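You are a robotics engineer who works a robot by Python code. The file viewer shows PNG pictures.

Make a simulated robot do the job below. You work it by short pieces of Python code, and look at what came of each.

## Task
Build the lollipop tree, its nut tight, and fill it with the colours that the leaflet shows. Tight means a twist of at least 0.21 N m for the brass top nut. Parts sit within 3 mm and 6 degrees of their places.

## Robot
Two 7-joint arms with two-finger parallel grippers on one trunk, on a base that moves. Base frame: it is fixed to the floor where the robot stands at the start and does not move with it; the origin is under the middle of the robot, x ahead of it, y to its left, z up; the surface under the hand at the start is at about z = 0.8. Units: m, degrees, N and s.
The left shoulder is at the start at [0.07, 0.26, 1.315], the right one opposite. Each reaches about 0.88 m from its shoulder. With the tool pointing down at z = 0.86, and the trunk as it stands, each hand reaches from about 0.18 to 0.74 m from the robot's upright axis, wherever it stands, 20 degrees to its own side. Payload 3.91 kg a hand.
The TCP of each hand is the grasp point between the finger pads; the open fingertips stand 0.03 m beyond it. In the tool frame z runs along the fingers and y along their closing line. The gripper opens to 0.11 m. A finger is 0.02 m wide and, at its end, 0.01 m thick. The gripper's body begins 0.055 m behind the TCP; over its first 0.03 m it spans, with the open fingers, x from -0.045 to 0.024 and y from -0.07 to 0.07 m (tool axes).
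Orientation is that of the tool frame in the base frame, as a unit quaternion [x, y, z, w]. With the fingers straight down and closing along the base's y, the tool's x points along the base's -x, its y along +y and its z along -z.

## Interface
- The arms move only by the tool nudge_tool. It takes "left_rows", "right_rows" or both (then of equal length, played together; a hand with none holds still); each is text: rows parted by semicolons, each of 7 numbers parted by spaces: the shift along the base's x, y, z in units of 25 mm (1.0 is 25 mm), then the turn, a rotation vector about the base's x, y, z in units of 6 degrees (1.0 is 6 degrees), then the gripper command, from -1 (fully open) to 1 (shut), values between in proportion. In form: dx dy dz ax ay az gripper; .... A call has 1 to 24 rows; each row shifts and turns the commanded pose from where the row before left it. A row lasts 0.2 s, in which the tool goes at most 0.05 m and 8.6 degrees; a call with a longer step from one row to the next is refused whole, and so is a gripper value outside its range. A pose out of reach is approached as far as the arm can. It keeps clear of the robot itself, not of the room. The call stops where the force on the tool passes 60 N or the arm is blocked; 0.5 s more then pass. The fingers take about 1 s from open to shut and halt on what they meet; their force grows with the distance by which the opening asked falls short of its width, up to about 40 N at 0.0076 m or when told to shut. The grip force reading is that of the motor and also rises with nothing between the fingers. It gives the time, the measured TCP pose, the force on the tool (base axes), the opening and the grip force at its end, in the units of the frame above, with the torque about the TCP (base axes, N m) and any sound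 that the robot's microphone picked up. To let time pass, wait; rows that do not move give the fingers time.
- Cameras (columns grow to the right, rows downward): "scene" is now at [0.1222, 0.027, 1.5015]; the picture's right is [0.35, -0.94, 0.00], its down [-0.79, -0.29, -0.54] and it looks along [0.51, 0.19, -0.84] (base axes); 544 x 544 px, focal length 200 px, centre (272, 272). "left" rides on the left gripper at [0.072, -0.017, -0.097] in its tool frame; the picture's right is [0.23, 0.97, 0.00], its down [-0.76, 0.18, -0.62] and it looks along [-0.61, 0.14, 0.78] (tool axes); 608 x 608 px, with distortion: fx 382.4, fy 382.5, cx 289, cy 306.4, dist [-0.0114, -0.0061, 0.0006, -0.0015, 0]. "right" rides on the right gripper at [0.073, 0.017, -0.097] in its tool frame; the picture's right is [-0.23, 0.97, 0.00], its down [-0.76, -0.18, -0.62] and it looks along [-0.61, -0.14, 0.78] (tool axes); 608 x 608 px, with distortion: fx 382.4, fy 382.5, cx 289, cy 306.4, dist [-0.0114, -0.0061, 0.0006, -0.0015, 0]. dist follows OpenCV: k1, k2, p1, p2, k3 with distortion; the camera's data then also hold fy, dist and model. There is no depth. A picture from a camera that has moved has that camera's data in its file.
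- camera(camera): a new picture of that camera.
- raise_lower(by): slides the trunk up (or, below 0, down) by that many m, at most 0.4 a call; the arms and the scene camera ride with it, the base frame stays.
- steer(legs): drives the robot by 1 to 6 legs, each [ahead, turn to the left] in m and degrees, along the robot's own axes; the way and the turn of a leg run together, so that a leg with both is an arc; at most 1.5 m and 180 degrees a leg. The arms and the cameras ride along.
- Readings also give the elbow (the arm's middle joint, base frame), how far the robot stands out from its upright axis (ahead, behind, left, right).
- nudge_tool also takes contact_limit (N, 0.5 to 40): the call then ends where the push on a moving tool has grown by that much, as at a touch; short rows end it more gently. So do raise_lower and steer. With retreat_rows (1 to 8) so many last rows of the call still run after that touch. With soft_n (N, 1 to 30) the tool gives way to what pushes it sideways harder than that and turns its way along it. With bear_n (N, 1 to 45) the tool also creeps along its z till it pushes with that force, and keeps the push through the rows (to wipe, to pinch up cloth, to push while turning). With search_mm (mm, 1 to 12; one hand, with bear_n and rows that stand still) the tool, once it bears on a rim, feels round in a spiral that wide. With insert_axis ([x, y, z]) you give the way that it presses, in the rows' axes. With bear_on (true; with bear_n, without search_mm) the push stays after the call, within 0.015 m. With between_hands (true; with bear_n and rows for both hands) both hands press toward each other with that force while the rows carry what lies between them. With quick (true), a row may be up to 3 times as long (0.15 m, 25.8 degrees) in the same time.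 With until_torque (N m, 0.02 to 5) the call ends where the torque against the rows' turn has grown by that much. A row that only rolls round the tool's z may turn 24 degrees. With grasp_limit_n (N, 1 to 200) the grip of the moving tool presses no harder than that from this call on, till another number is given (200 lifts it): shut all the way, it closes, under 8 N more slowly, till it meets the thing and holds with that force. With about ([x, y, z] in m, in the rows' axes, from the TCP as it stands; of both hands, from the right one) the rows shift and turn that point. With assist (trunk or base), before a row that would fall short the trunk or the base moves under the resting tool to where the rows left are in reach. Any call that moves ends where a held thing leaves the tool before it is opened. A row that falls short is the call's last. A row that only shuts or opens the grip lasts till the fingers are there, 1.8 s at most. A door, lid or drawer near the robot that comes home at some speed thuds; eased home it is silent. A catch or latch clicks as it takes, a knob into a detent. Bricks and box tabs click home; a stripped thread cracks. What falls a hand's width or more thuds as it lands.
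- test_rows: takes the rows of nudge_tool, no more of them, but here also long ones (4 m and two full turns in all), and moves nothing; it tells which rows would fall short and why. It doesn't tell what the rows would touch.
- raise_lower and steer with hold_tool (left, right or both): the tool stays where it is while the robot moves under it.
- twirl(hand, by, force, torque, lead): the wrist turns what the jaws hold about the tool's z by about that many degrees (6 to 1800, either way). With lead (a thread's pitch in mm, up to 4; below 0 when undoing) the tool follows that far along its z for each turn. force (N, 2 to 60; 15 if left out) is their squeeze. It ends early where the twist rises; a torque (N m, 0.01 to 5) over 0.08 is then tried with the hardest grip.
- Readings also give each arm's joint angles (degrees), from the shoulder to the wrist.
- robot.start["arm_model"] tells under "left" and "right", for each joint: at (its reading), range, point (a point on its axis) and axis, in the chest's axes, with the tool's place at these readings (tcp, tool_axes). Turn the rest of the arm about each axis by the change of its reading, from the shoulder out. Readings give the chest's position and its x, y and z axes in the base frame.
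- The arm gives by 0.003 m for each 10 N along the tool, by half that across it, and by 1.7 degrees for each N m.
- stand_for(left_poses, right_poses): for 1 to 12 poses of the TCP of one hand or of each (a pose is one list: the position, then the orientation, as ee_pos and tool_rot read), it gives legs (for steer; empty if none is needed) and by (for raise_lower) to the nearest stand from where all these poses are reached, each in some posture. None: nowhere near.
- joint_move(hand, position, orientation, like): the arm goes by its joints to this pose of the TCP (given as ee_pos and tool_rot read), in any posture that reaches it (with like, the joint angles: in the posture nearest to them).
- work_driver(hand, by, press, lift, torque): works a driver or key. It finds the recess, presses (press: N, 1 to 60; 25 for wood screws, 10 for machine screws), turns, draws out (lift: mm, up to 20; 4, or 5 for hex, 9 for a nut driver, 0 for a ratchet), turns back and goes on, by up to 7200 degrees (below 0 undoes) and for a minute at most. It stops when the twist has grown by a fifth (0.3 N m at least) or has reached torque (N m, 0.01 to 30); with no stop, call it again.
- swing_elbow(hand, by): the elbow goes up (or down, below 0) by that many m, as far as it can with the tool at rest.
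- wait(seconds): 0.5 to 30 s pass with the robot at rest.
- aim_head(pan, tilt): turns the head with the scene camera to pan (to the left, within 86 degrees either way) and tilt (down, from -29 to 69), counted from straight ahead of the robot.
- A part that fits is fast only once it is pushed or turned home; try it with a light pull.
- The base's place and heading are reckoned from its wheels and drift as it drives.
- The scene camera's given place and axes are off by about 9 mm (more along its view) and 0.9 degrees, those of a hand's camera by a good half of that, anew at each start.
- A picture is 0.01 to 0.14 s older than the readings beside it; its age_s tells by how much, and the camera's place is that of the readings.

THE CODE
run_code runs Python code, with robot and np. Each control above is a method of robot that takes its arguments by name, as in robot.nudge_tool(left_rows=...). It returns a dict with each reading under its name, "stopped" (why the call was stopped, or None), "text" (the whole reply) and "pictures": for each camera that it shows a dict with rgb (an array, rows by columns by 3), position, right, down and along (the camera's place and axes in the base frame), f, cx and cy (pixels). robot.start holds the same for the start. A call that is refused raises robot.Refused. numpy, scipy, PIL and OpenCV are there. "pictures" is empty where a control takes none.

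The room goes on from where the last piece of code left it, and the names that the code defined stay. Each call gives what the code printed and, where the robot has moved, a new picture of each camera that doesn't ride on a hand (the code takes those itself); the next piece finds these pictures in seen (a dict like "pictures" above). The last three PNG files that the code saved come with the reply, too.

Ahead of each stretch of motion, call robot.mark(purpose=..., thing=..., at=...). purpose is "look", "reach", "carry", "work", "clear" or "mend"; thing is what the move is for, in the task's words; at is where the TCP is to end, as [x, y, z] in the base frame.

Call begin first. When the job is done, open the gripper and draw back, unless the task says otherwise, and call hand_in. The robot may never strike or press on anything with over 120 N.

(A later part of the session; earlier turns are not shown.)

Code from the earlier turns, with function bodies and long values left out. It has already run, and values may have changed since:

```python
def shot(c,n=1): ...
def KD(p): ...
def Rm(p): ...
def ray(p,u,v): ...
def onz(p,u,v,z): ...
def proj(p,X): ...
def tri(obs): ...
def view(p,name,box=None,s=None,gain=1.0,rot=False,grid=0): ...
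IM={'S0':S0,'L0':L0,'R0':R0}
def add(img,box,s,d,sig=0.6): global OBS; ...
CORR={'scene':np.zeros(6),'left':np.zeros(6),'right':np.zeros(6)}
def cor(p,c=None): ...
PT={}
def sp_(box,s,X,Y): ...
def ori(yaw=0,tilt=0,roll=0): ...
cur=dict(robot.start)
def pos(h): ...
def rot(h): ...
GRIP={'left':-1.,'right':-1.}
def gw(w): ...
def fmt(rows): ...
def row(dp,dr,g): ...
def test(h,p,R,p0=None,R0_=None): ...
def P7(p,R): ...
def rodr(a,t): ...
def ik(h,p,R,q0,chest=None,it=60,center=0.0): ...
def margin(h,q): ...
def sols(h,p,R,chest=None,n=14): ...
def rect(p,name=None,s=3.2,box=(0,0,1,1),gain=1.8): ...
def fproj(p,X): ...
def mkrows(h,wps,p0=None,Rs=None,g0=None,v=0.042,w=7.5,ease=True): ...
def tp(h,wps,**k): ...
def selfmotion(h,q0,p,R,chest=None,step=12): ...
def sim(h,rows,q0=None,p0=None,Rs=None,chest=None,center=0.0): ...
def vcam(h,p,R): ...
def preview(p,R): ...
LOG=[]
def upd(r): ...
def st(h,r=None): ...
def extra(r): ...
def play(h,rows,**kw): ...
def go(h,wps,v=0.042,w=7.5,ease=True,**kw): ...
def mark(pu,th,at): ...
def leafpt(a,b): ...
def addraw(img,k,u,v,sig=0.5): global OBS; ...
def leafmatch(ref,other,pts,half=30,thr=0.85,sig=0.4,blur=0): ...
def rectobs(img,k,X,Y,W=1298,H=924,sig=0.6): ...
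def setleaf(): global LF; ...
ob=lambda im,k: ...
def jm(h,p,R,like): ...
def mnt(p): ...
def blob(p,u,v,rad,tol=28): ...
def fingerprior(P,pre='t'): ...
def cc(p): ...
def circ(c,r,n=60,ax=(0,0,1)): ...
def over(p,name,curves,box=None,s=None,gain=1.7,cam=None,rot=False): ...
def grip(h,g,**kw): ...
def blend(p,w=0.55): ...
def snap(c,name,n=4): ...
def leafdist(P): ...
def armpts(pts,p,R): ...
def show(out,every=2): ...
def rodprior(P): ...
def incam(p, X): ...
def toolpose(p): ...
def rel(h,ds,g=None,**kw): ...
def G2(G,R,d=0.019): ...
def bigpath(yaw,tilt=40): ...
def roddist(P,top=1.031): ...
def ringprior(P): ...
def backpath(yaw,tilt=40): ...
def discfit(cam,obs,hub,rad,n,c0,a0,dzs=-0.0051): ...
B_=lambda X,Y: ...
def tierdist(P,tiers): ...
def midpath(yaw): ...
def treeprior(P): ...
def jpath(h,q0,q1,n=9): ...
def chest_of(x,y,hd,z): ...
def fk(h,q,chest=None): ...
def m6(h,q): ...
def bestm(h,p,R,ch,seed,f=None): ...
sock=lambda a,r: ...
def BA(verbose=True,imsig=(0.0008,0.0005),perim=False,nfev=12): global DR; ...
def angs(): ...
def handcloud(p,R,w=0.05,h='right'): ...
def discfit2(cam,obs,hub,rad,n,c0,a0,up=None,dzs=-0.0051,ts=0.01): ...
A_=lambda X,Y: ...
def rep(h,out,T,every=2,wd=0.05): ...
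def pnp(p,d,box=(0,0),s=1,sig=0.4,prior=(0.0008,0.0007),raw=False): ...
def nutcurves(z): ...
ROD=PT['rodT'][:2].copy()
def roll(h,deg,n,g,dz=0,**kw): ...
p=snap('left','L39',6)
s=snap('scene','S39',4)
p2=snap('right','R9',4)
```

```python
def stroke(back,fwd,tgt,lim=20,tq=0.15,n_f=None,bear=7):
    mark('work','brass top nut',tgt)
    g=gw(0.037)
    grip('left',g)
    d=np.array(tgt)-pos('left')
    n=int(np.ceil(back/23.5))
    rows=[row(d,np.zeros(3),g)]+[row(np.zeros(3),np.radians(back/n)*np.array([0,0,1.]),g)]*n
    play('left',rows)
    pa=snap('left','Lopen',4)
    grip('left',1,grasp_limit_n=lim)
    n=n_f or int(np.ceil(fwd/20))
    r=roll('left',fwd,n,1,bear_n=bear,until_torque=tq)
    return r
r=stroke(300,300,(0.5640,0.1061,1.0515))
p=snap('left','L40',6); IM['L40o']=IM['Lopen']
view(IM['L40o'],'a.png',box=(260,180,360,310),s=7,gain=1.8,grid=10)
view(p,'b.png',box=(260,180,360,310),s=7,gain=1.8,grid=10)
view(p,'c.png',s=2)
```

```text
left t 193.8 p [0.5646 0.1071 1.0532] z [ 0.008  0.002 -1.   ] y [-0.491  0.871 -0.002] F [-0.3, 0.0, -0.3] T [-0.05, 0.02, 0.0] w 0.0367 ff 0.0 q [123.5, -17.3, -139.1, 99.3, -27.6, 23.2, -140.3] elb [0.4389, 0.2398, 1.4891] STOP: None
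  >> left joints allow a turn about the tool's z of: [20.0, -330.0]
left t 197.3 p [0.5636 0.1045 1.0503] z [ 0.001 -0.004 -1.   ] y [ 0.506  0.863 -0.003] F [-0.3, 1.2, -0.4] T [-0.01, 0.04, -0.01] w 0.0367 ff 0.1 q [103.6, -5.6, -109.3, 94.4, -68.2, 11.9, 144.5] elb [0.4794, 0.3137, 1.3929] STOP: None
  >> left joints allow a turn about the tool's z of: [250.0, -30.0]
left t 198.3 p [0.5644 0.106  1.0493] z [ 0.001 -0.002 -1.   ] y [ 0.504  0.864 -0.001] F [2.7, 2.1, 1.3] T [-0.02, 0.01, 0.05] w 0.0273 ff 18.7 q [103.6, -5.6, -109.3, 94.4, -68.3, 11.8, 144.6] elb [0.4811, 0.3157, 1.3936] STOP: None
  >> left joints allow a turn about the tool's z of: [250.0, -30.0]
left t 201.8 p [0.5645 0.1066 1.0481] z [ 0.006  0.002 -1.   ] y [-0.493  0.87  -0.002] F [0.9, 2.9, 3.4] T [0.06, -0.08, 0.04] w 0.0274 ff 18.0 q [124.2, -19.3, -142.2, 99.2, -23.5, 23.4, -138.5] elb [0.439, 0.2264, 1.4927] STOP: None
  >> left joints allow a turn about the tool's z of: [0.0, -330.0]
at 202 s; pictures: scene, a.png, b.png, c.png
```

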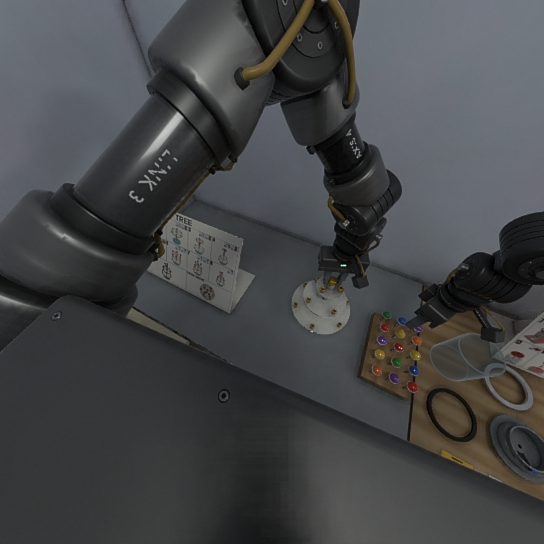

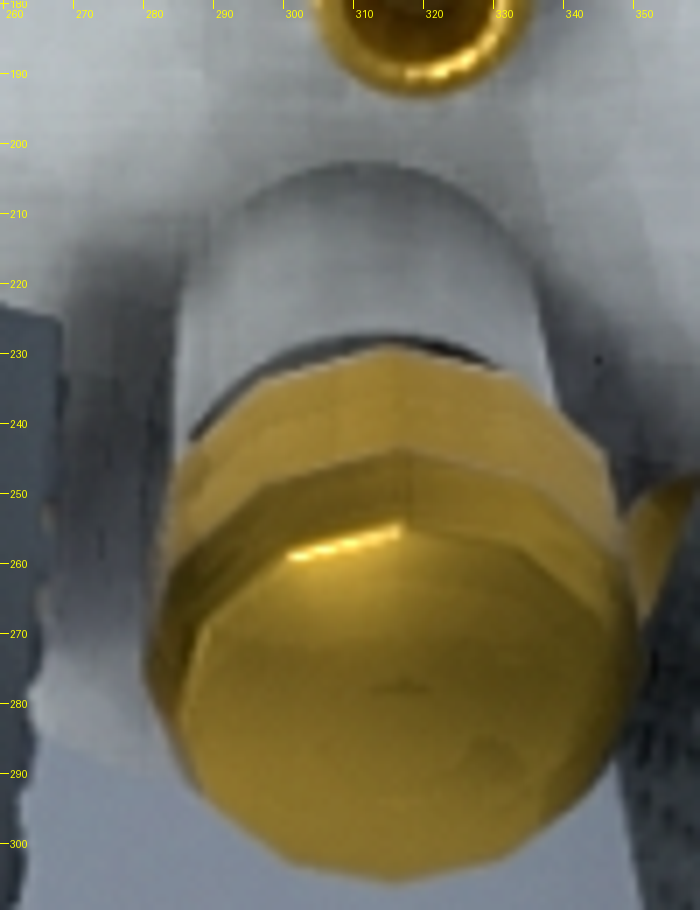

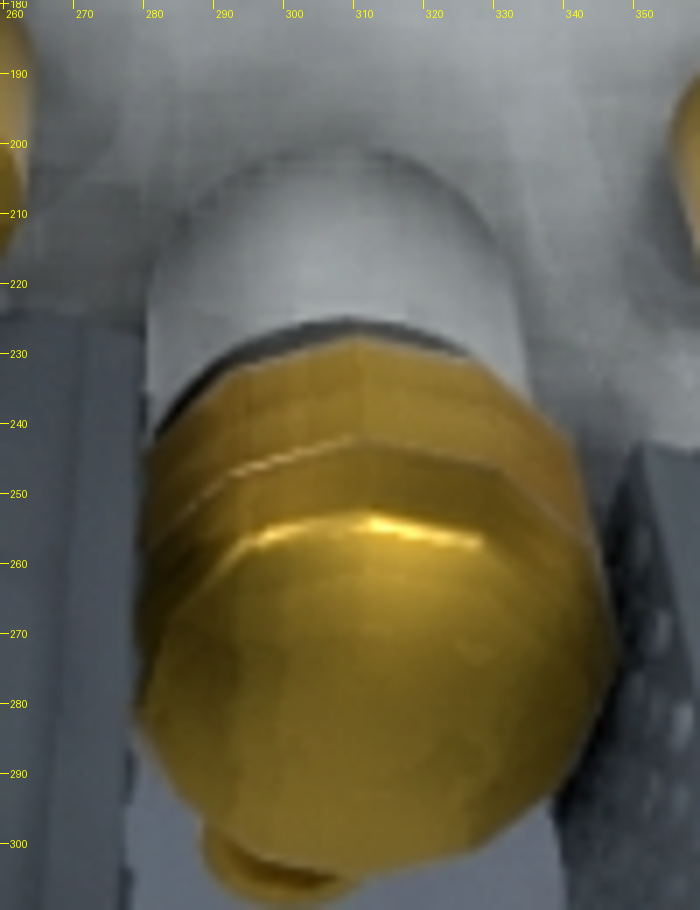

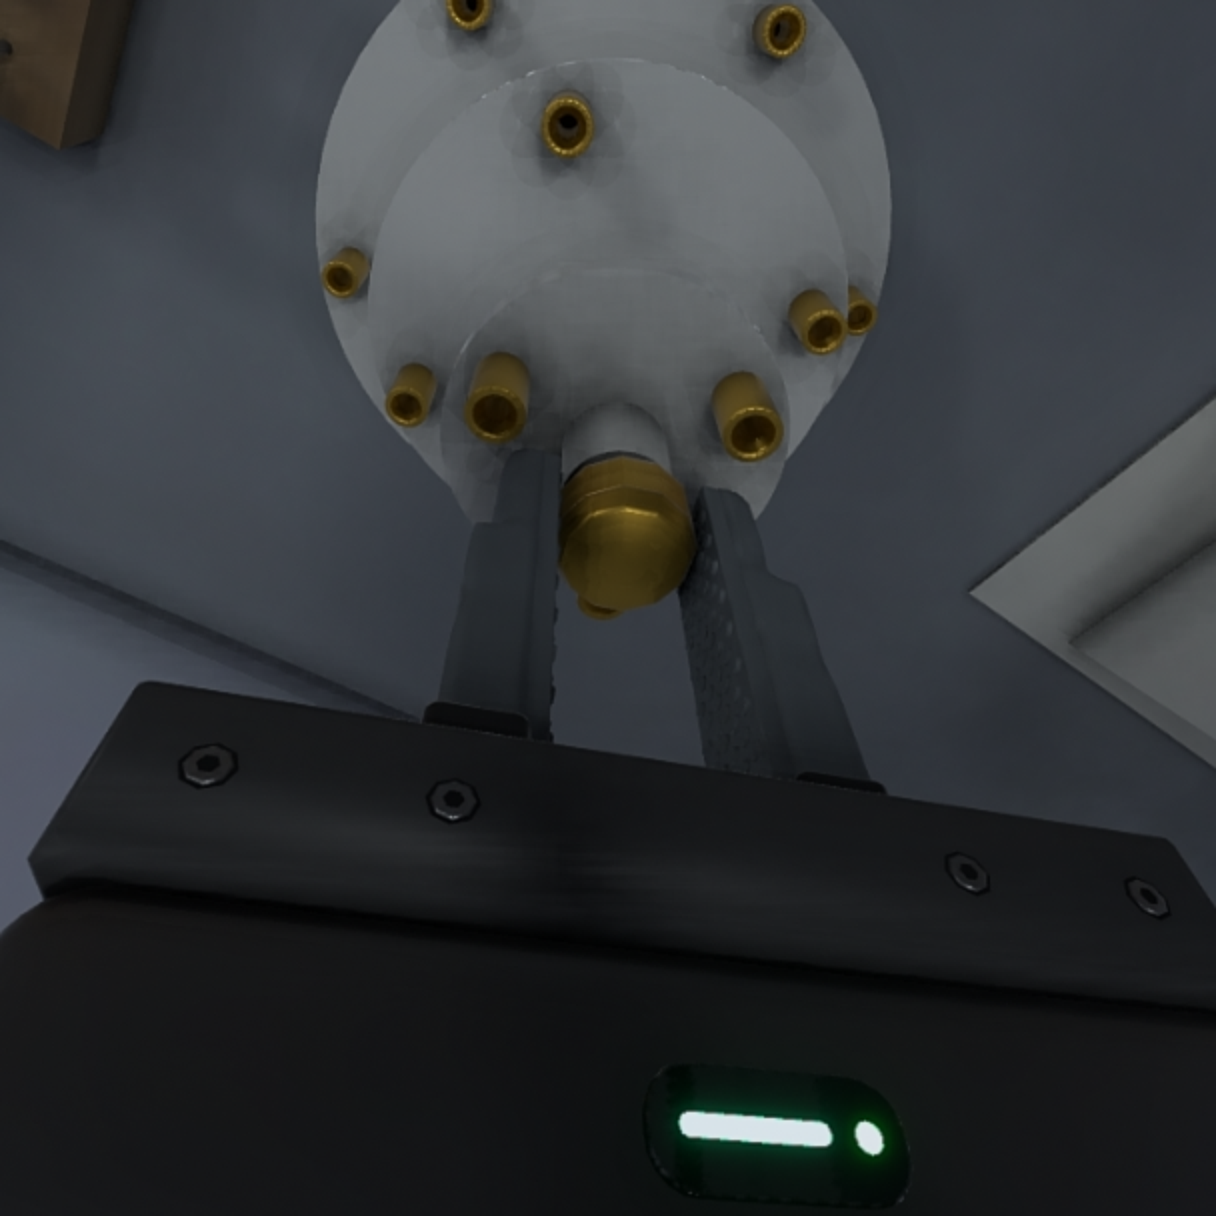

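```python
def prof(p,x0,x1,y0,y1):
    a=p['rgb'].astype(float)[y0:y1,x0:x1].mean(1)
    for i,v in enumerate(a): print(y0+i,v.round(0),round(v[0]-v[2]))
print('L39'); prof(IM['L39'],310,312,215,227)
print('L40'); prof(IM['L40'],310,312,221,233)
for nm,ys in(('L39',(232,241)),('L40',(238,247))):
    print(nm); prof(IM[nm],309,313,*ys)
# px per mm
for nm in('L39','L40'):
    c=cc(IM[nm]); d=IM[nm]['R'].as_matrix()[:,0]
    X=np.r_[ROD,1.018]+0.0138*d
    print(fproj(c,np.array([X,X+[0,0,.001],X+0.001*d])))
```

```text
L39
215 [94. 98. 99.] -4
216 [ 96. 100. 102.] -6
217 [ 98. 100. 102.] -4
218 [ 98. 100. 101.] -4
219 [48. 50. 51.] -2
220 [44. 46. 45.] 0
221 [52. 50. 44.] 7
222 [72. 64. 50.] 22
223 [82. 70. 43.] 39
224 [84. 69. 33.] 50
225 [84. 69. 30.] 54
226 [84. 68. 28.] 56
L40
221 [86. 89. 90.] -4
222 [86. 89. 90.] -4
223 [88. 92. 92.] -4
224 [90. 93. 94.] -4
225 [66. 68. 68.] -2
226 [42. 42. 41.] 1
227 [50. 47. 40.] 9
228 [71. 64. 48.] 24
229 [78. 66. 38.] 40
230 [80. 66. 30.] 50
231 [80. 64. 26.] 54
232 [77. 62. 22.] 54
L39
232 [82. 66. 26.] 56
233 [81. 65. 26.] 55
234 [79. 64. 25.] 54
235 [79. 64. 28.] 51
236 [76. 62. 28.] 47
237 [68. 54. 21.] 46
238 [67. 54. 19.] 48
239 [68. 55. 19.] 49
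240 [66. 53. 17.] 49
L40
238 [78. 64. 24.] 55
239 [78. 63. 24.] 55
240 [77. 62. 23.] 54
241 [76. 61. 24.] 52
242 [78. 64. 29.] 50
243 [73. 60. 27.] 46
244 [66. 53. 19.] 47
245 [67. 53. 18.] 49
246 [67. 53. 17.] 50
[[317.7356 216.1857]
 [317.8648 217.3185]
 [318.4138 213.9421]]
[[319.3285 222.9213]
 [319.4728 224.1234]
 [320.0328 220.6416]]
at 202 s; pictures: none, as the robot has not moved
```

```python
r=stroke(300,300,(0.5645,0.1068,1.0495))
p=snap('left','L41',6); IM['L41o']=IM['Lopen']
view(IM['L41o'],'a.png',box=(260,180,360,310),s=7,gain=1.8,grid=10)
view(p,'b.png',box=(260,180,360,310),s=7,gain=1.8,grid=10)
print('L40o'); prof(IM['L40o'],314,317,224,234)
print('L41o'); prof(IM['L41o'],314,317,222,236)
print('L41'); prof(IM['L41'],310,312,221,235)
```

```text
left t 203.0 p [0.5648 0.1065 1.048 ] z [ 0.006  0.002 -1.   ] y [-0.493  0.87  -0.002] F [-0.7, 0.9, 0.1] T [0.0, 0.01, -0.02] w 0.0372 ff 0.1 q [124.2, -19.2, -142.2, 99.2, -23.4, 23.4, -138.5] elb [0.4417, 0.2236, 1.4926] STOP: None
  >> left joints allow a turn about the tool's z of: [0.0, -330.0]
left t 206.5 p [0.5639 0.1062 1.0457] z [ 0.001 -0.002 -1.   ] y [ 0.504  0.864 -0.001] F [0.0, 0.1, 0.2] T [0.0, -0.05, -0.01] w 0.0372 ff 0.0 q [102.9, -5.7, -109.5, 94.3, -68.2, 11.1, 144.5] elb [0.4817, 0.3167, 1.3908] STOP: None
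  >> left joints allow a turn about the tool's z of: [250.0, -30.0]
left t 207.5 p [0.5638 0.1067 1.0481] z [ 0.004 -0.001 -1.   ] y [0.504 0.864 0.001] F [3.5, 1.8, 0.4] T [0.03, -0.13, -0.03] w 0.0266 ff 19.4 q [103.0, -5.6, -109.4, 94.4, -68.4, 11.1, 144.5] elb [0.4822, 0.3168, 1.3927] STOP: None
  >> left joints allow a turn about the tool's z of: [250.0, -30.0]
left t 209.5 p [0.5629 0.1059 1.0458] z [-0.007  0.005 -1.   ] y [ 0.381 -0.925 -0.007] F [-0.7, -0.5, 0.0] T [0.01, 0.11, -0.07] w 0.0268 ff 18.9 q [110.9, -9.3, -121.3, 96.3, -53.8, 17.2, 22.5] elb [0.4738, 0.2915, 1.4339] STOP: stopped in row 8 (left hand): the torque grew by the amount asked; the commanded pose is now the measured one
  >> left joints allow a turn about the tool's z of: [150.0, -160.0] | stopped in row 8 (left hand): the torque grew by the amount asked; the commanded pose is now the measured one
L40o
224 [74. 76. 78.] -4
225 [76. 79. 80.] -4
226 [75. 77. 78.] -4
227 [58. 60. 60.] -2
228 [32. 31. 29.] 3
229 [58. 53. 42.] 16
230 [78. 68. 44.] 34
231 [81. 67. 33.] 48
232 [83. 68. 29.] 54
233 [83. 68. 27.] 56
L41o
222 [68. 71. 72.] -4
223 [70. 73. 74.] -4
224 [71. 73. 75.] -5
225 [71. 73. 75.] -4
226 [70. 73. 74.] -3
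227 [72. 74. 75.] -3
228 [63. 64. 63.] 0
229 [46. 43. 36.] 9
230 [67. 59. 42.] 25
231 [76. 64. 35.] 42
232 [80. 65. 28.] 52
233 [80. 65. 26.] 54
234 [81. 66. 26.] 55
235 [80. 64. 25.] 55
L41
221 [51. 54. 56.] -6
222 [52. 54. 58.] -6
223 [53. 56. 59.] -6
224 [54. 57. 60.] -6
225 [53. 56. 59.] -6
226 [56. 59. 62.] -6
227 [48. 50. 52.] -4
228 [26. 24. 22.] 3
229 [48. 42. 32.] 16
230 [66. 56. 36.] 30
231 [67. 54. 25.] 42
232 [68. 54. 22.] 46
233 [68. 54. 20.] 48
234 [68. 54. 20.] 48
at 210 s; pictures: scene, a.png, b.png
```

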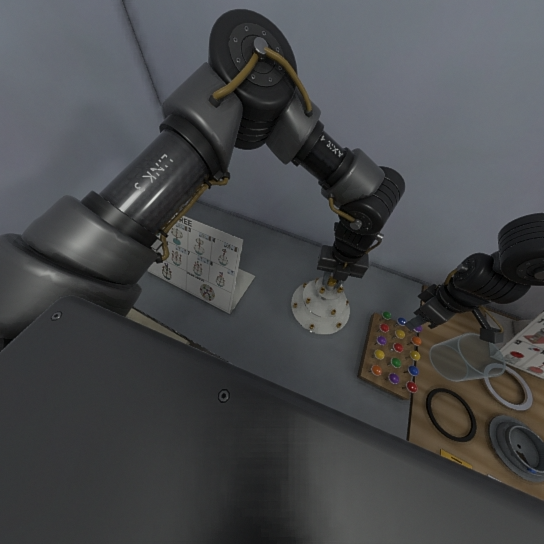

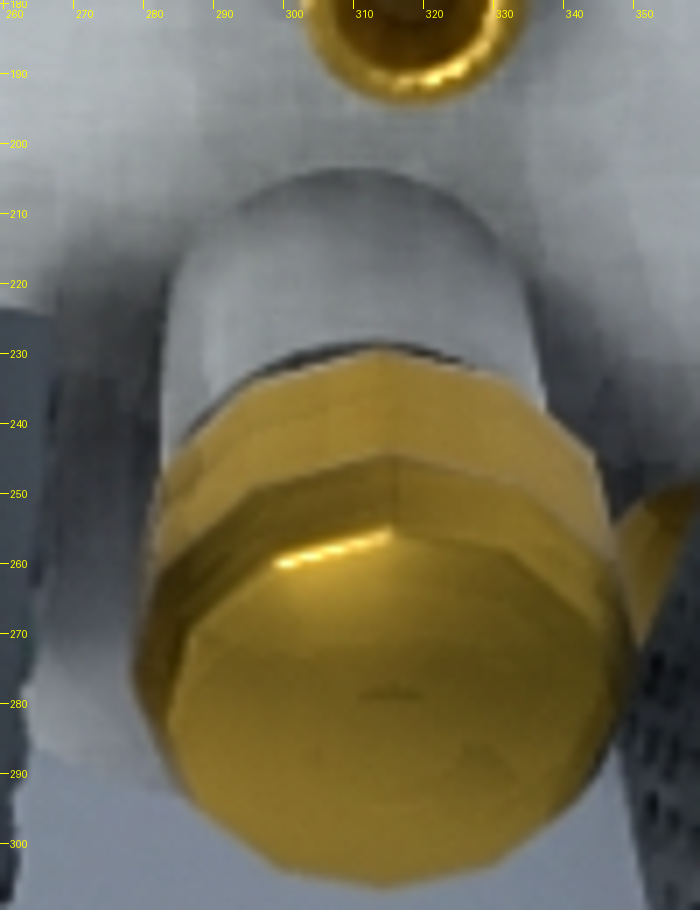

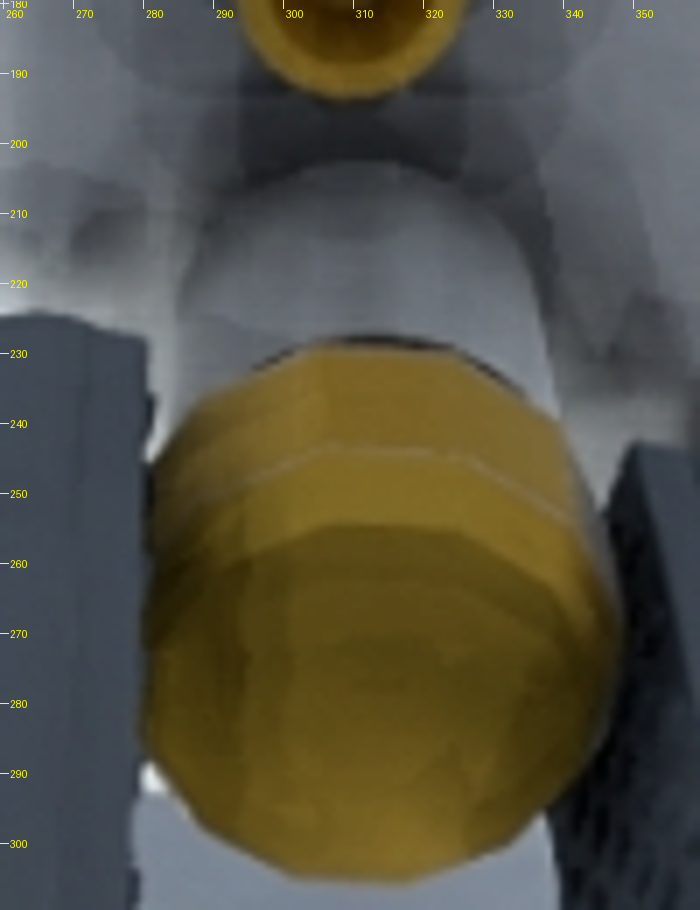

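```python
p=IM['L41']
view(p,'a.png',s=2,gain=1.4)
print({k:np.round(v,4) for k,v in PT.items() if k[0] in 'BMS' and len(k)==2})
print(LOG[-1]['text'])
```

```text
{'B0': array([0.6519, 0.1209, 0.8822]), 'B1': array([0.5948, 0.1905, 0.8823]), 'B2': array([0.5062, 0.1756, 0.8824]), 'B3': array([0.4749, 0.0913, 0.8822]), 'B4': array([0.5322, 0.0217, 0.8824]), 'B5': array([0.6207, 0.0365, 0.8818]), 'M0': array([0.598 , 0.1538, 0.9467]), 'M1': array([0.5155, 0.1406, 0.9465]), 'M2': array([0.5287, 0.0581, 0.9467]), 'M3': array([0.6113, 0.0714, 0.9465]), 'S0': array([0.5866, 0.1249, 1.012 ]), 'S1': array([0.5352, 0.1169, 1.012 ]), 'S2': array([0.5675, 0.0763, 1.011 ])}
clock: 209.5
left_ee_pos: [0.5629, 0.1059, 1.0458]
left_tool_rot: [0.981, 0.194, -0.003, -0.003]
left_contact_force: [-0.7, -0.5, 0.0]
left_ft_torque: [0.01, 0.11, -0.07]
left_grip_width: 0.0268
left_finger_force: 18.9
left_joint angles: [110.9, -9.3, -121.3, 96.3, -53.8, 17.2, 22.5]
left_elbow: [0.4738, 0.2915, 1.4339]
right_ee_pos: [0.602, -0.1273, 1.0291]
right_tool_rot: [-0.564, 0.826, 0.003, 0.001]
right_contact_force: [-0.4, 0.2, 0.3]
right_ft_torque: [0.01, 0.0, 0.0]
right_grip_width: 0.0419
right_finger_force: 0.1
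right_joint angles: [103.3, 39.3, -115.4, 123.2, -70.1, -0.3, 118.0]
right_elbow: [0.6001, -0.3493, 1.3756]
left joints allow a turn about the tool's z of: [150.0, -160.0]
trunk travel left (down, up): [-0.827, 0.113]
robot x, y, heading: [0.1117, 0.0151, 15.0]
stands out: [0.559, 0.284, 0.325, 0.555]
chest position: [0.1104, 0.0147, 1.3184]
chest axes: [[0.9653, 0.2611, -0.0006], [-0.2611, 0.9653, 0.0], [0.0006, 0.0002, 1.0]]
head pan, tilt: [20.4, 57.2]
stopped in row 8 (left hand): the torque grew by the amount asked; the commanded pose is now the measured one
at 210 s; pictures: a.png
```

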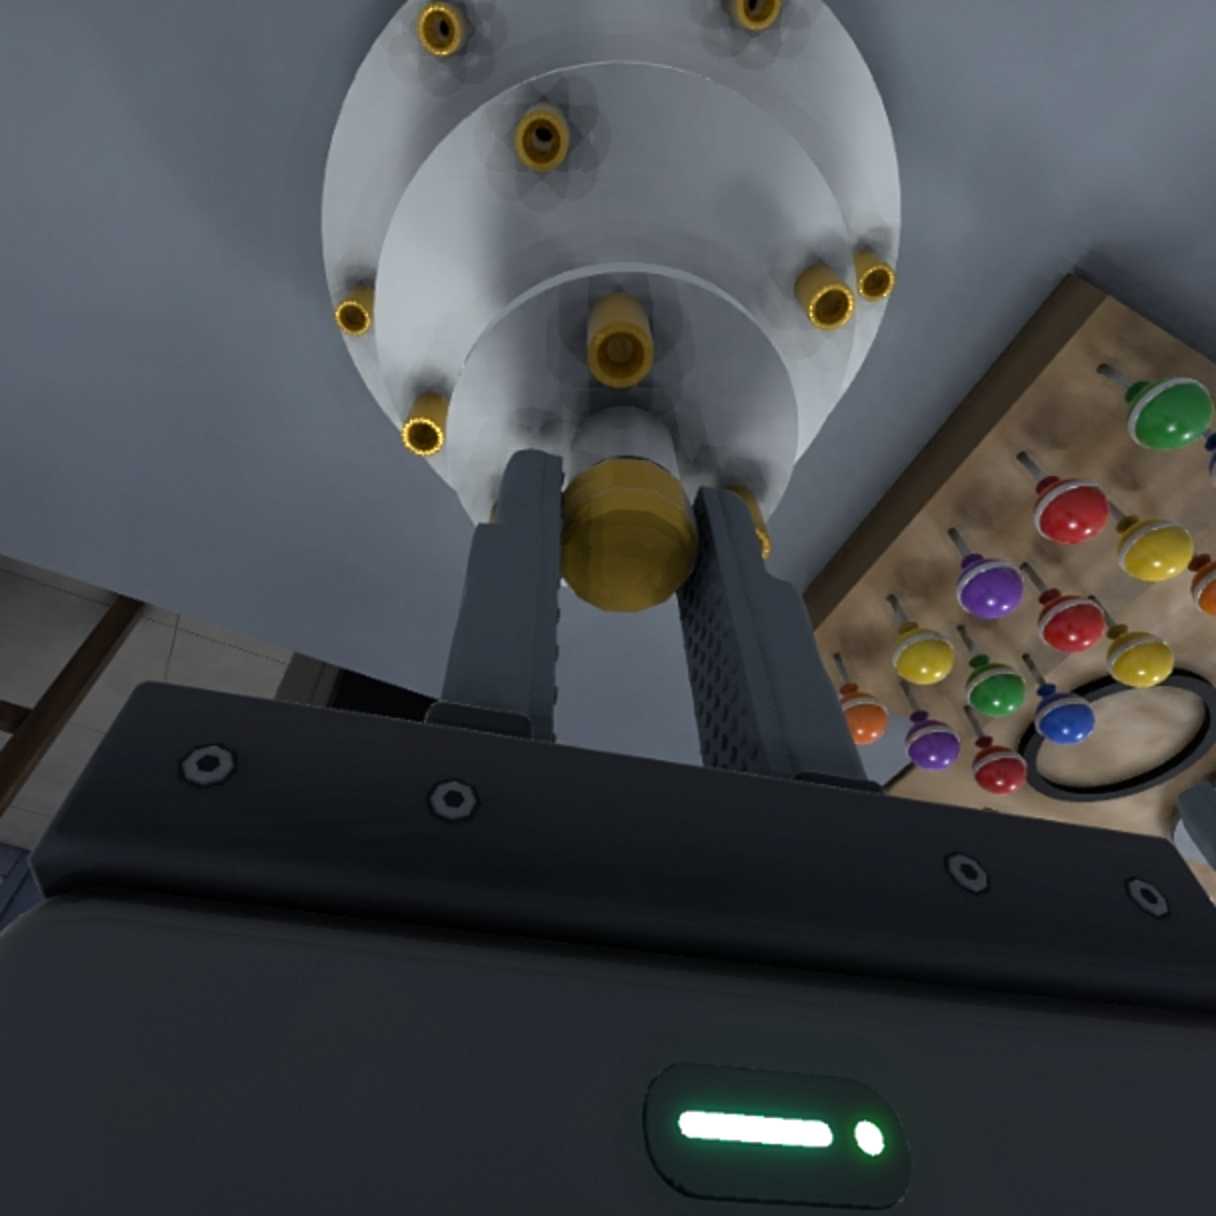

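```python
p=IM['L41']
print({k:(fproj(cc(p),PT[k][None])[0]*2+1).round(0) for k in PT if k[0] in 'BMS' and len(k)==2})
over(p,'a.png',[circ(PT[k],.0055) for k in PT if k[0] in 'BMS' and len(k)==2],box=(150,0,460,310),s=4)
```

```text
{'B0': array([759.,   5.]), 'B1': array([438.,  31.]), 'B2': array([352., 319.]), 'B3': array([510., 504.]), 'B4': array([732., 492.]), 'B5': array([877., 284.]), 'M0': array([541., 141.]), 'M1': array([423., 437.]), 'M2': array([670., 544.]), 'M3': array([833., 306.]), 'S0': array([620., 357.]), 'S1': array([509., 561.]), 'S2': array([742., 550.])}
at 210 s; pictures: a.png
```

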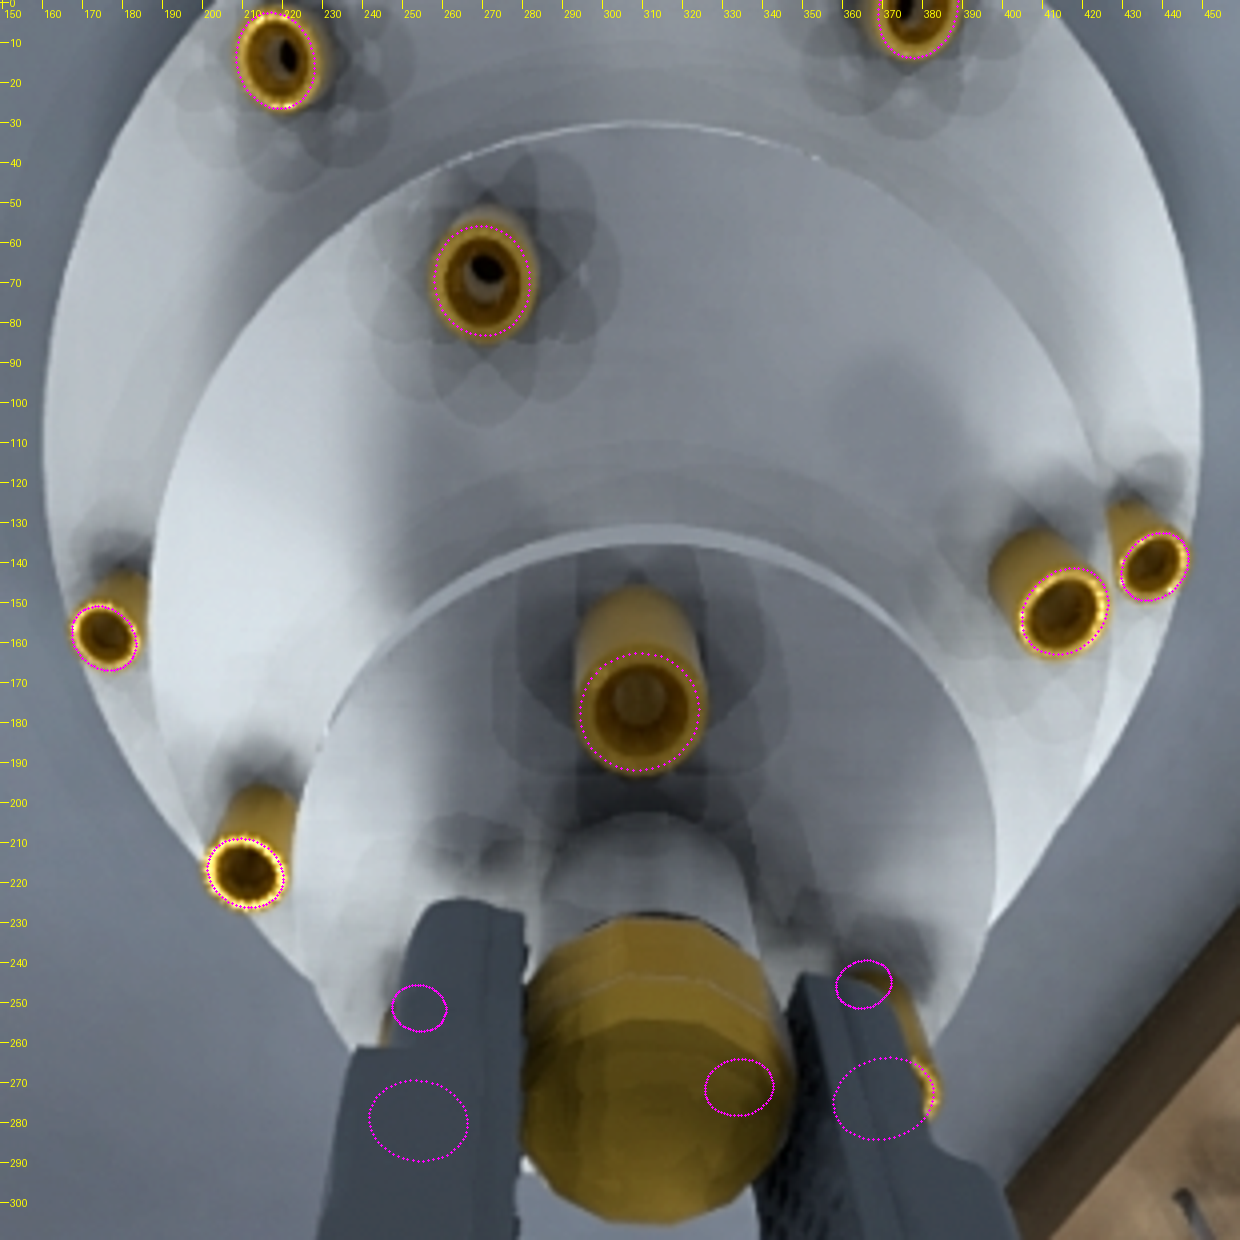

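```python
p=IM['L41']
pnp(p,{'B1':(277,62),'B2':(105,637),'B5':(1153,566),'M0':(483,280),'M1':(246,872),'M3':(1063,612),'S0':(640,711)},box=(150,0),s=4)
print(toolpose(p)[0])
c=cc(p)
d=c['position'][:2]-ROD; d/=np.linalg.norm(d); print(d)
def zat(c,uv,r,cen=ROD):
    o=c['position']; v=ray(c,*uv) if True else None
    v=np.array(v); v=v[-1] if v.ndim>1 else v
    # near intersection with a cylinder
    a=v[:2]@v[:2]; b=2*v[:2]@(o[:2]-cen); cc_=(o[:2]-cen)@(o[:2]-cen)-r*r
    D=np.sqrt(b*b-4*a*cc_); return [(o+t*v).round(4) for t in((-b-D)/2/a,(-b+D)/2/a)]
try:
    print('nut bottom',zat(c,(314,229.3),.0135)[0],'prism top',zat(c,(314,243.3),.0135)[0])
    print('hub top',zat(c,(312,227.1),.012)[0],'hub foot',zat(c,(310,202.5),.012)[0])
    for r in(.011,.0115,.012,.0125): print(r,'top near',zat(c,(315,254.5),r)[0],'far',zat(c,(311,305.5),r)[1])
except Exception as e: print(e)
```

```text
pnp shift [-0.   0.   0.6] res {} n 7
[0.5621 0.1061 1.0462]
[0.7561 0.6544]
nut bottom [0.5744 0.1138 1.0216] prism top [0.5742 0.1141 1.0321]
hub top [0.5729 0.1134 1.017 ] hub foot [0.5728 0.1134 0.9942]
0.011 top near [0.5723 0.1124 1.0357] far [0.554  0.1003 1.0374]
0.0115 top near [0.5727 0.1128 1.0365] far [0.5536 0.0999 1.0367]
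0.012 top near [0.5731 0.1131 1.0373] far [0.5532 0.0996 1.0361]
0.0125 top near [0.5734 0.1134 1.0381] far [0.5528 0.0993 1.0355]
at 210 s; pictures: none, as the robot has not moved
```

```python
mark('work','brass top nut',(0.5632,0.1061,1.046))
grip('left',1,grasp_limit_n=200)
r=roll('left',36,24,1,bear_n=9,until_torque=0.3)
print(r['text'])
p=snap('left','L42',6)
over(p,'a.png',[circ(PT[k],.0055) for k in PT if k[0] in 'BMS' and len(k)==2],box=(150,0,460,310),s=4)
```

```text
left t 210.1 p [0.5629 0.1059 1.0458] z [-0.009  0.004 -1.   ] y [ 0.382 -0.924 -0.007] F [-3.1, 1.1, -0.5] T [-0.02, 0.01, 0.01] w 0.0264 ff 38.8 q [110.8, -9.4, -121.4, 95.9, -53.7, 17.5, 22.3] elb [0.4717, 0.292, 1.4357] STOP: None
  >> left joints allow a turn about the tool's z of: [150.0, -160.0]
left t 216.0 p [0.5628 0.1061 1.0458] z [-0.002  0.006 -1.   ] y [ 0.126 -0.992 -0.006] F [-3.0, 1.7, 0.5] T [0.05, 0.01, -0.05] w 0.0262 ff 38.1 q [111.9, -9.9, -123.0, 96.4, -51.6, 17.8, 7.9] elb [0.4707, 0.2853, 1.4394] STOP: stopped in row 11 (left hand): the torque grew by the amount asked; the commanded pose is now the measured one
  >> left joints allow a turn about the tool's z of: [140.0, -170.0] | stopped in row 11 (left hand): the torque grew by the amount asked; the commanded pose is now the measured one
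clock: 216.0
left_ee_pos: [0.5628, 0.1061, 1.0458]
left_tool_rot: [0.998, 0.063, -0.001, -0.003]
left_contact_force: [-3.0, 1.7, 0.5]
left_ft_torque: [0.05, 0.01, -0.05]
left_grip_width: 0.0262
left_finger_force: 38.1
left_joint angles: [111.9, -9.9, -123.0, 96.4, -51.6, 17.8, 7.9]
left_elbow: [0.4707, 0.2853, 1.4394]
right_ee_pos: [0.6004, -0.1268, 1.0292]
right_tool_rot: [-0.564, 0.826, 0.003, 0.001]
right_contact_force: [0.2, 1.3, 0.4]
right_ft_torque: [0.03, 0.01, 0.02]
right_grip_width: 0.0419
right_finger_force: 0.1
right_joint angles: [103.3, 39.3, -115.4, 123.2, -70.1, -0.3, 118.0]
right_elbow: [0.6001, -0.3493, 1.3756]
left joints allow a turn about the tool's z of: [140.0, -170.0]
trunk travel left (down, up): [-0.827, 0.113]
robot x, y, heading: [0.1118, 0.0151, 15.0]
stands out: [0.563, 0.284, 0.326, 0.554]
chest position: [0.1101, 0.0144, 1.3172]
chest axes: [[0.9653, 0.2612, 0.0003], [-0.2612, 0.9653, -0.0003], [-0.0004, 0.0002, 1.0]]
head pan, tilt: [20.4, 57.2]
stopped in row 11 (left hand): the torque grew by the amount asked; the commanded pose is now the measured one
at 216 s; pictures: scene, a.png
```

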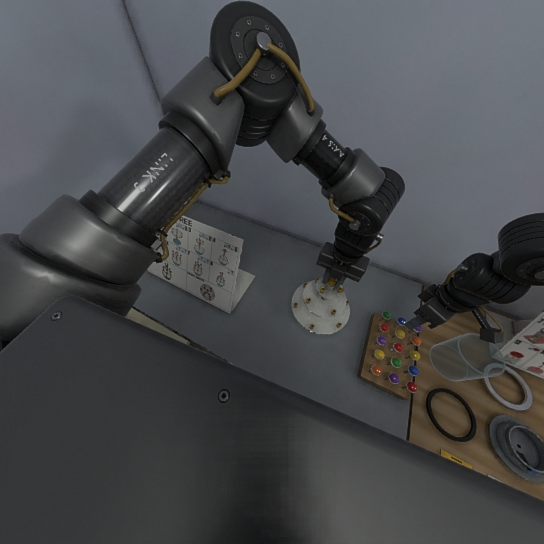

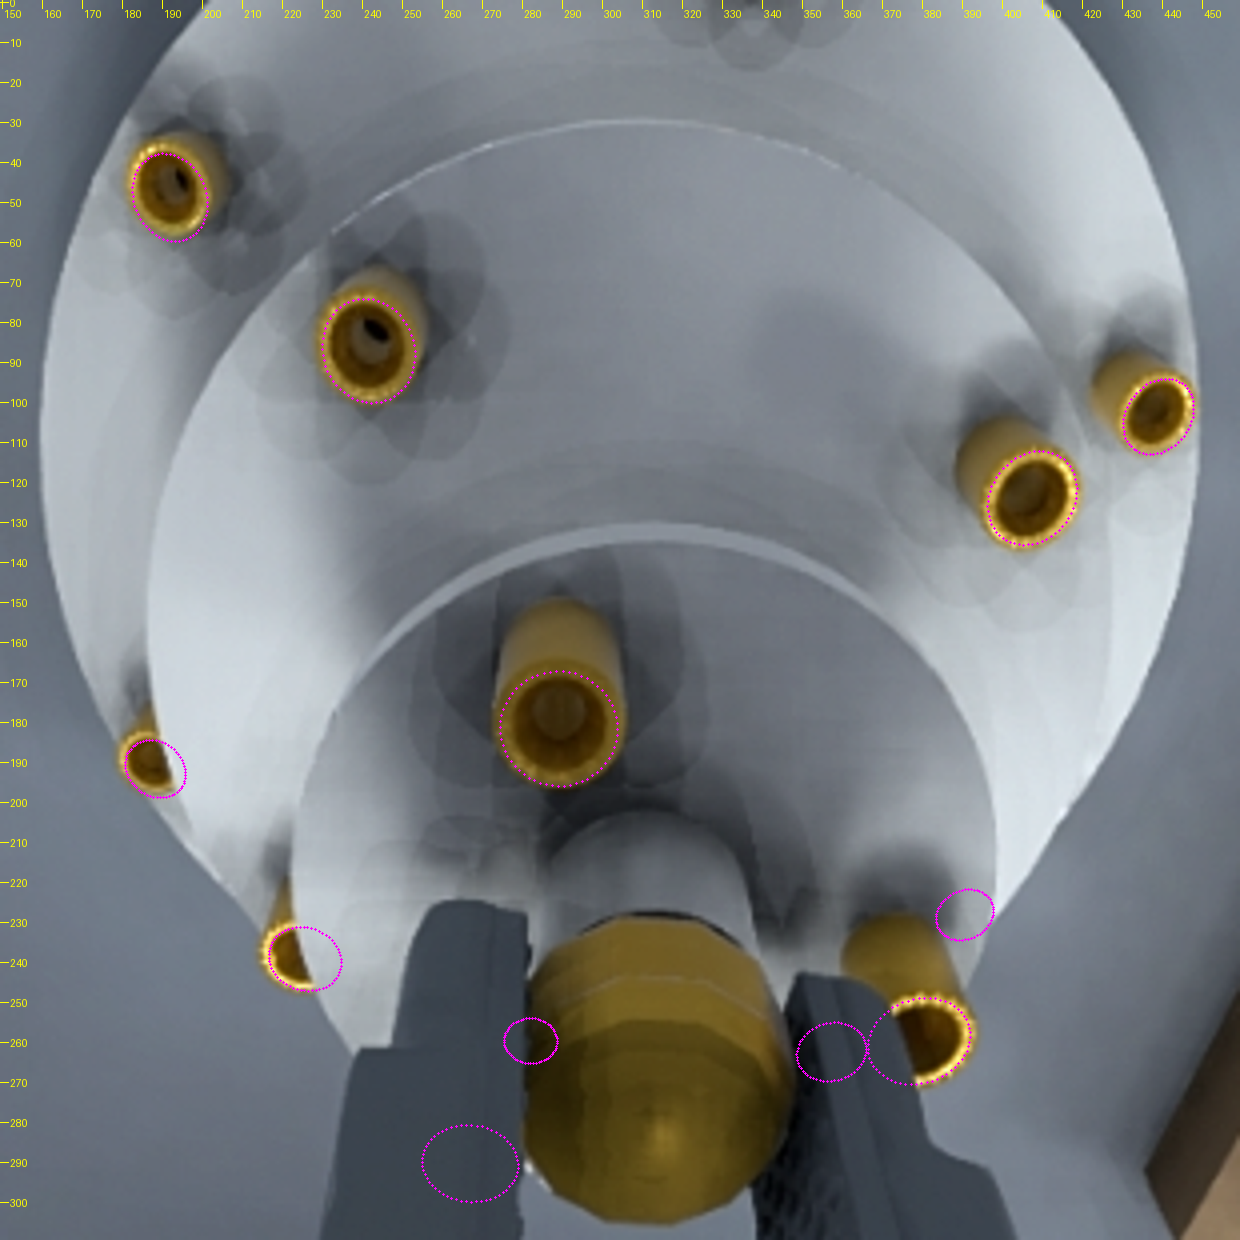

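```python
T=[]
for i in range(6):
    r=robot.camera(camera='left'); T.append(r.get('left_ft_torque'))
print(T, r['text'][:600])
Tz=np.array([l['right_ft_torque'] for l in LOG[-25:] if 'right_ft_torque' in l]); print(Tz.std(0),Tz.mean(0))
```

```text
[None, None, None, None, None, None] taken
[0.018  0.0176 0.0217] [0.0024 0.0036 0.0056]
at 216 s; pictures: none, as the robot has not moved
```

```python
mark('work','brass top nut',(0.5628,0.1061,1.046))
rows=[row(np.zeros(3),np.radians(1.0)*np.array([0,0,-1.]),1)]*3+[[0,0,0,0,0,0,1]]*2
r=play('left',rows)
p=snap('left','L43',6)
over(p,'a.png',[circ(PT[k],.0055) for k in PT if k[0] in 'BMS' and len(k)==2],box=(150,0,460,310),s=4)
```

```text
left t 217.0 p [0.5629 0.1062 1.0458] z [-0.004  0.004 -1.   ] y [ 0.084 -0.996 -0.004] F [-5.0, 1.0, 2.3] T [-0.13, 0.06, 0.33] w 0.0262 ff 38.2 q [112.0, -10.0, -123.3, 96.3, -51.2, 18.1, 5.6] elb [0.4707, 0.2853, 1.4394] STOP: None
  >> left joints allow a turn about the tool's z of: [140.0, -170.0]
at 217 s; pictures: scene, a.png
```

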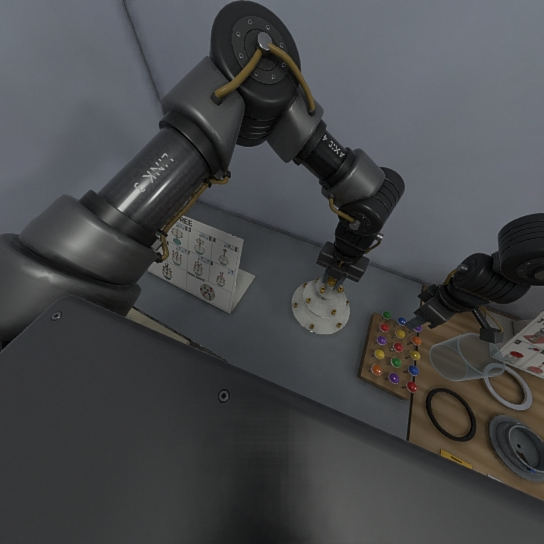

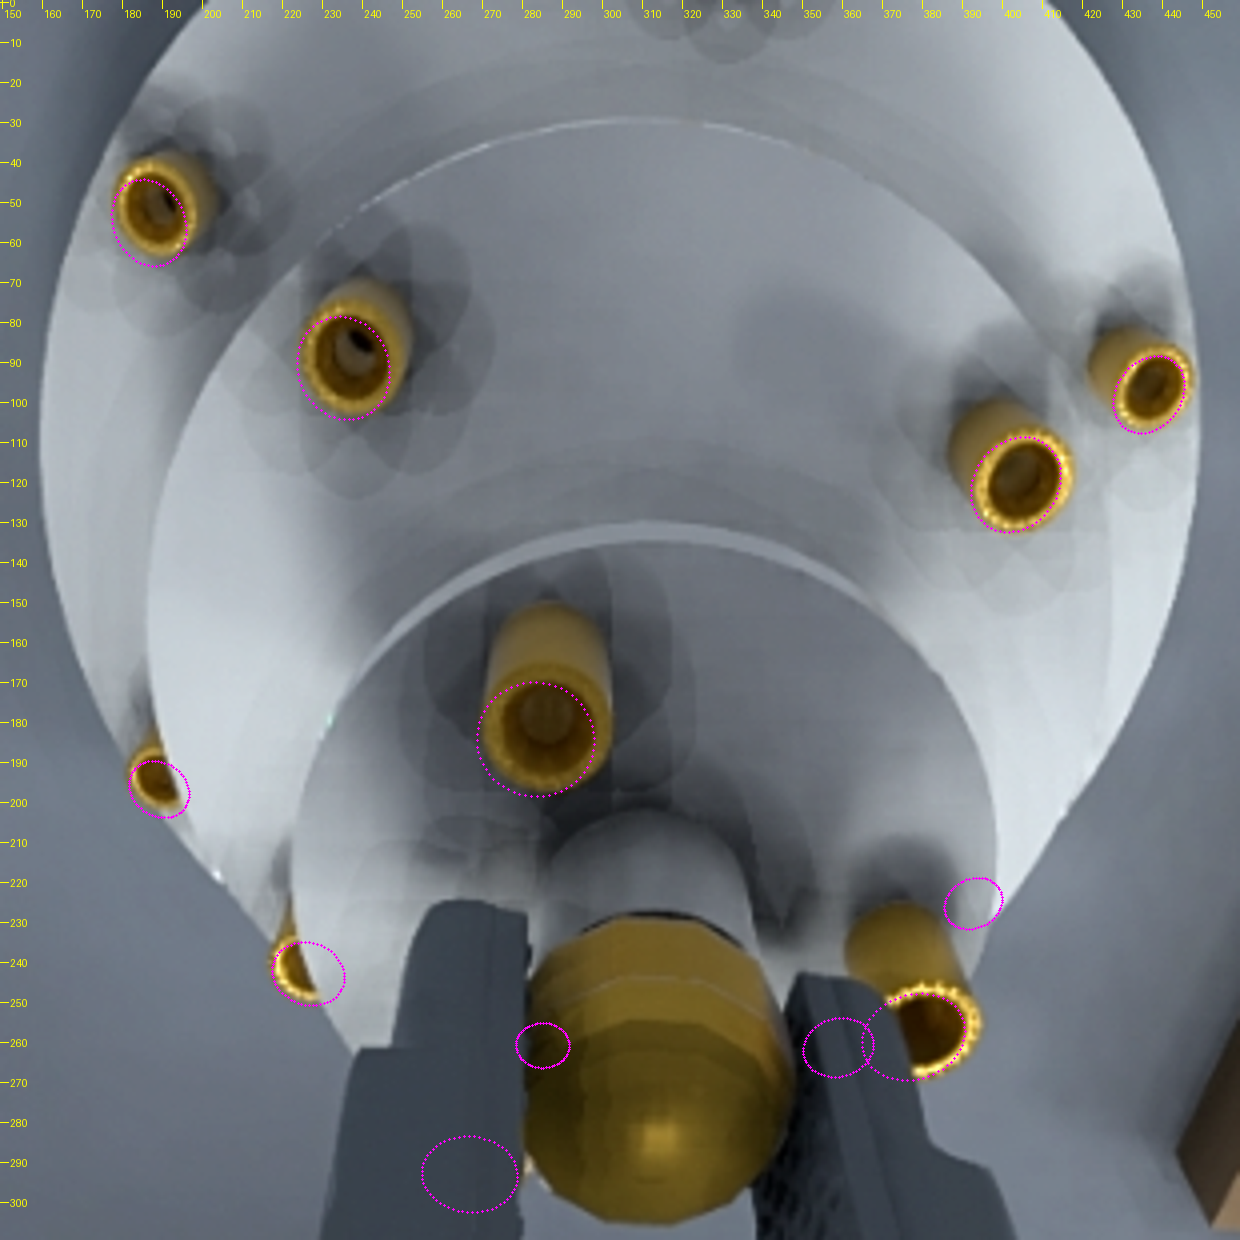

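```python
s=snap('scene','S40',8)
view(s,'a.png',box=(350,290,544,440),s=6,gain=1.6,grid=10)
print('scene' in CORR, CORR.keys())
c=cc(s)
print({k:fproj(c,PT[k][None])[0].round(1) for k in('l00','l02','l40','l42','B3','B4')})
```

```text
True dict_keys(['scene', 'left', 'right'])
{'l00': array([376.5, 369.5]), 'l02': array([411.7, 386.3]), 'l40': array([386.4, 314.9]), 'l42': array([417.1, 327.3]), 'B3': array([312.3, 325.1]), 'B4': array([339.7, 323.6])}
at 217 s; pictures: a.png
```

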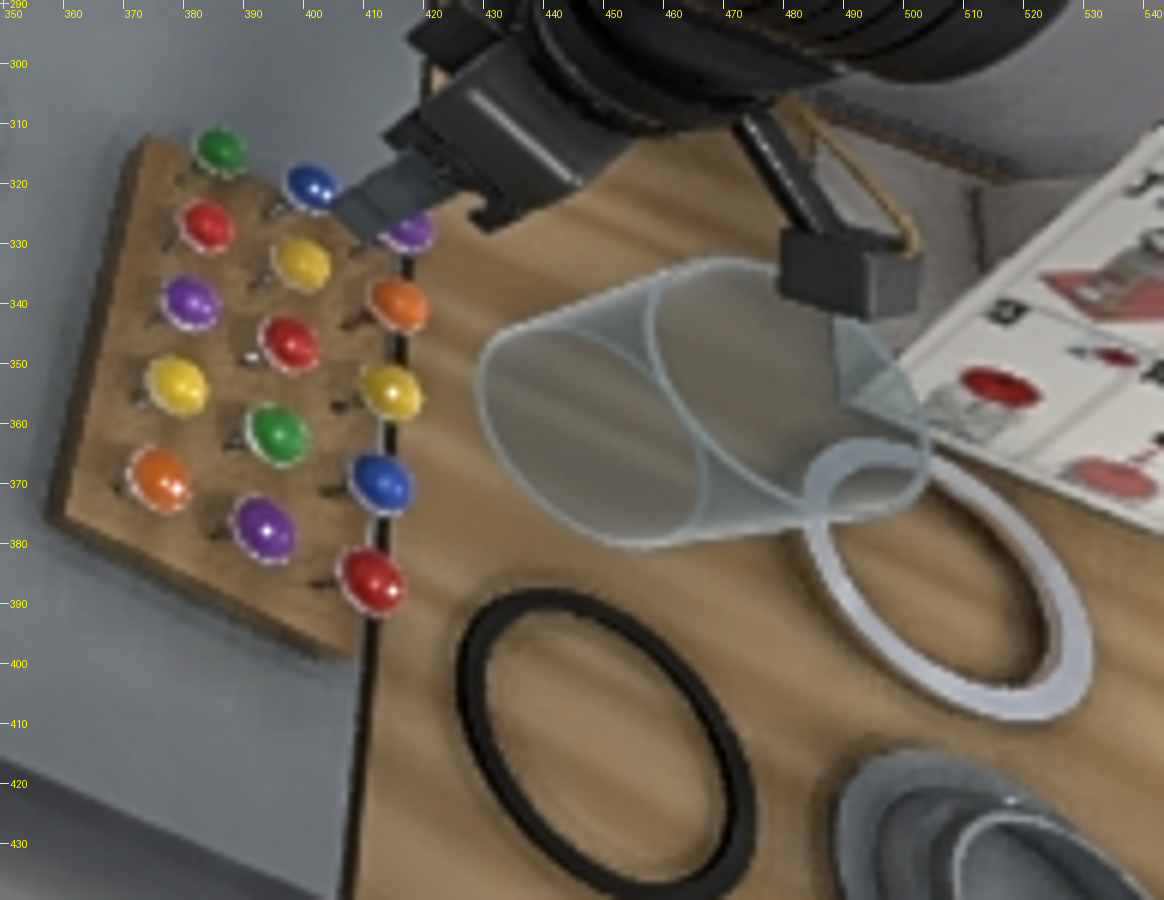

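```python
c=cc(s)
def fitc(P):
    A=np.c_[2*P[:,:2],np.ones(len(P))]; b=(P[:,:2]**2).sum(1); x=np.linalg.lstsq(A,b,rcond=None)[0]; return x[:2].round(3),round(float(np.sqrt(x[2]+x[0]**2+x[1]**2)),3)
bot=[(480,385),(500,338),(560,325),(640,365),(700,455),(690,525),(630,545),(540,500)]
top=[(648,320),(720,260),(860,330),(928,450),(860,520),(780,500),(690,425)]
for z in(0.78,0.80): print(z,fitc(np.array([onz(c,*sp_((350,290),6,*q),z) for q in bot])))
for z in(0.88,0.9,0.92,0.94): print(z,fitc(np.array([onz(c,*sp_((350,290),6,*q),z) for q in top])))
print({k:[ (j['range']) for j in robot.start['arm_model'][k]['joints']] if 'joints' in robot.start['arm_model'][k] else robot.start['arm_model'][k].keys() for k in('left','right')})
```

```text
0.78 (array([ 0.681, -0.343]), 0.058)
0.8 (array([ 0.668, -0.331]), 0.057)
0.88 (array([ 0.699, -0.362]), 0.061)
0.9 (array([ 0.684, -0.348]), 0.059)
0.92 (array([ 0.669, -0.335]), 0.058)
0.94 (array([ 0.654, -0.321]), 0.056)
{'left': dict_keys(['at', 'range', 'point', 'axis', 'slides', 'tcp', 'tool_axes']), 'right': dict_keys(['at', 'range', 'point', 'axis', 'slides', 'tcp', 'tool_axes'])}
at 217 s; pictures: none, as the robot has not moved
```

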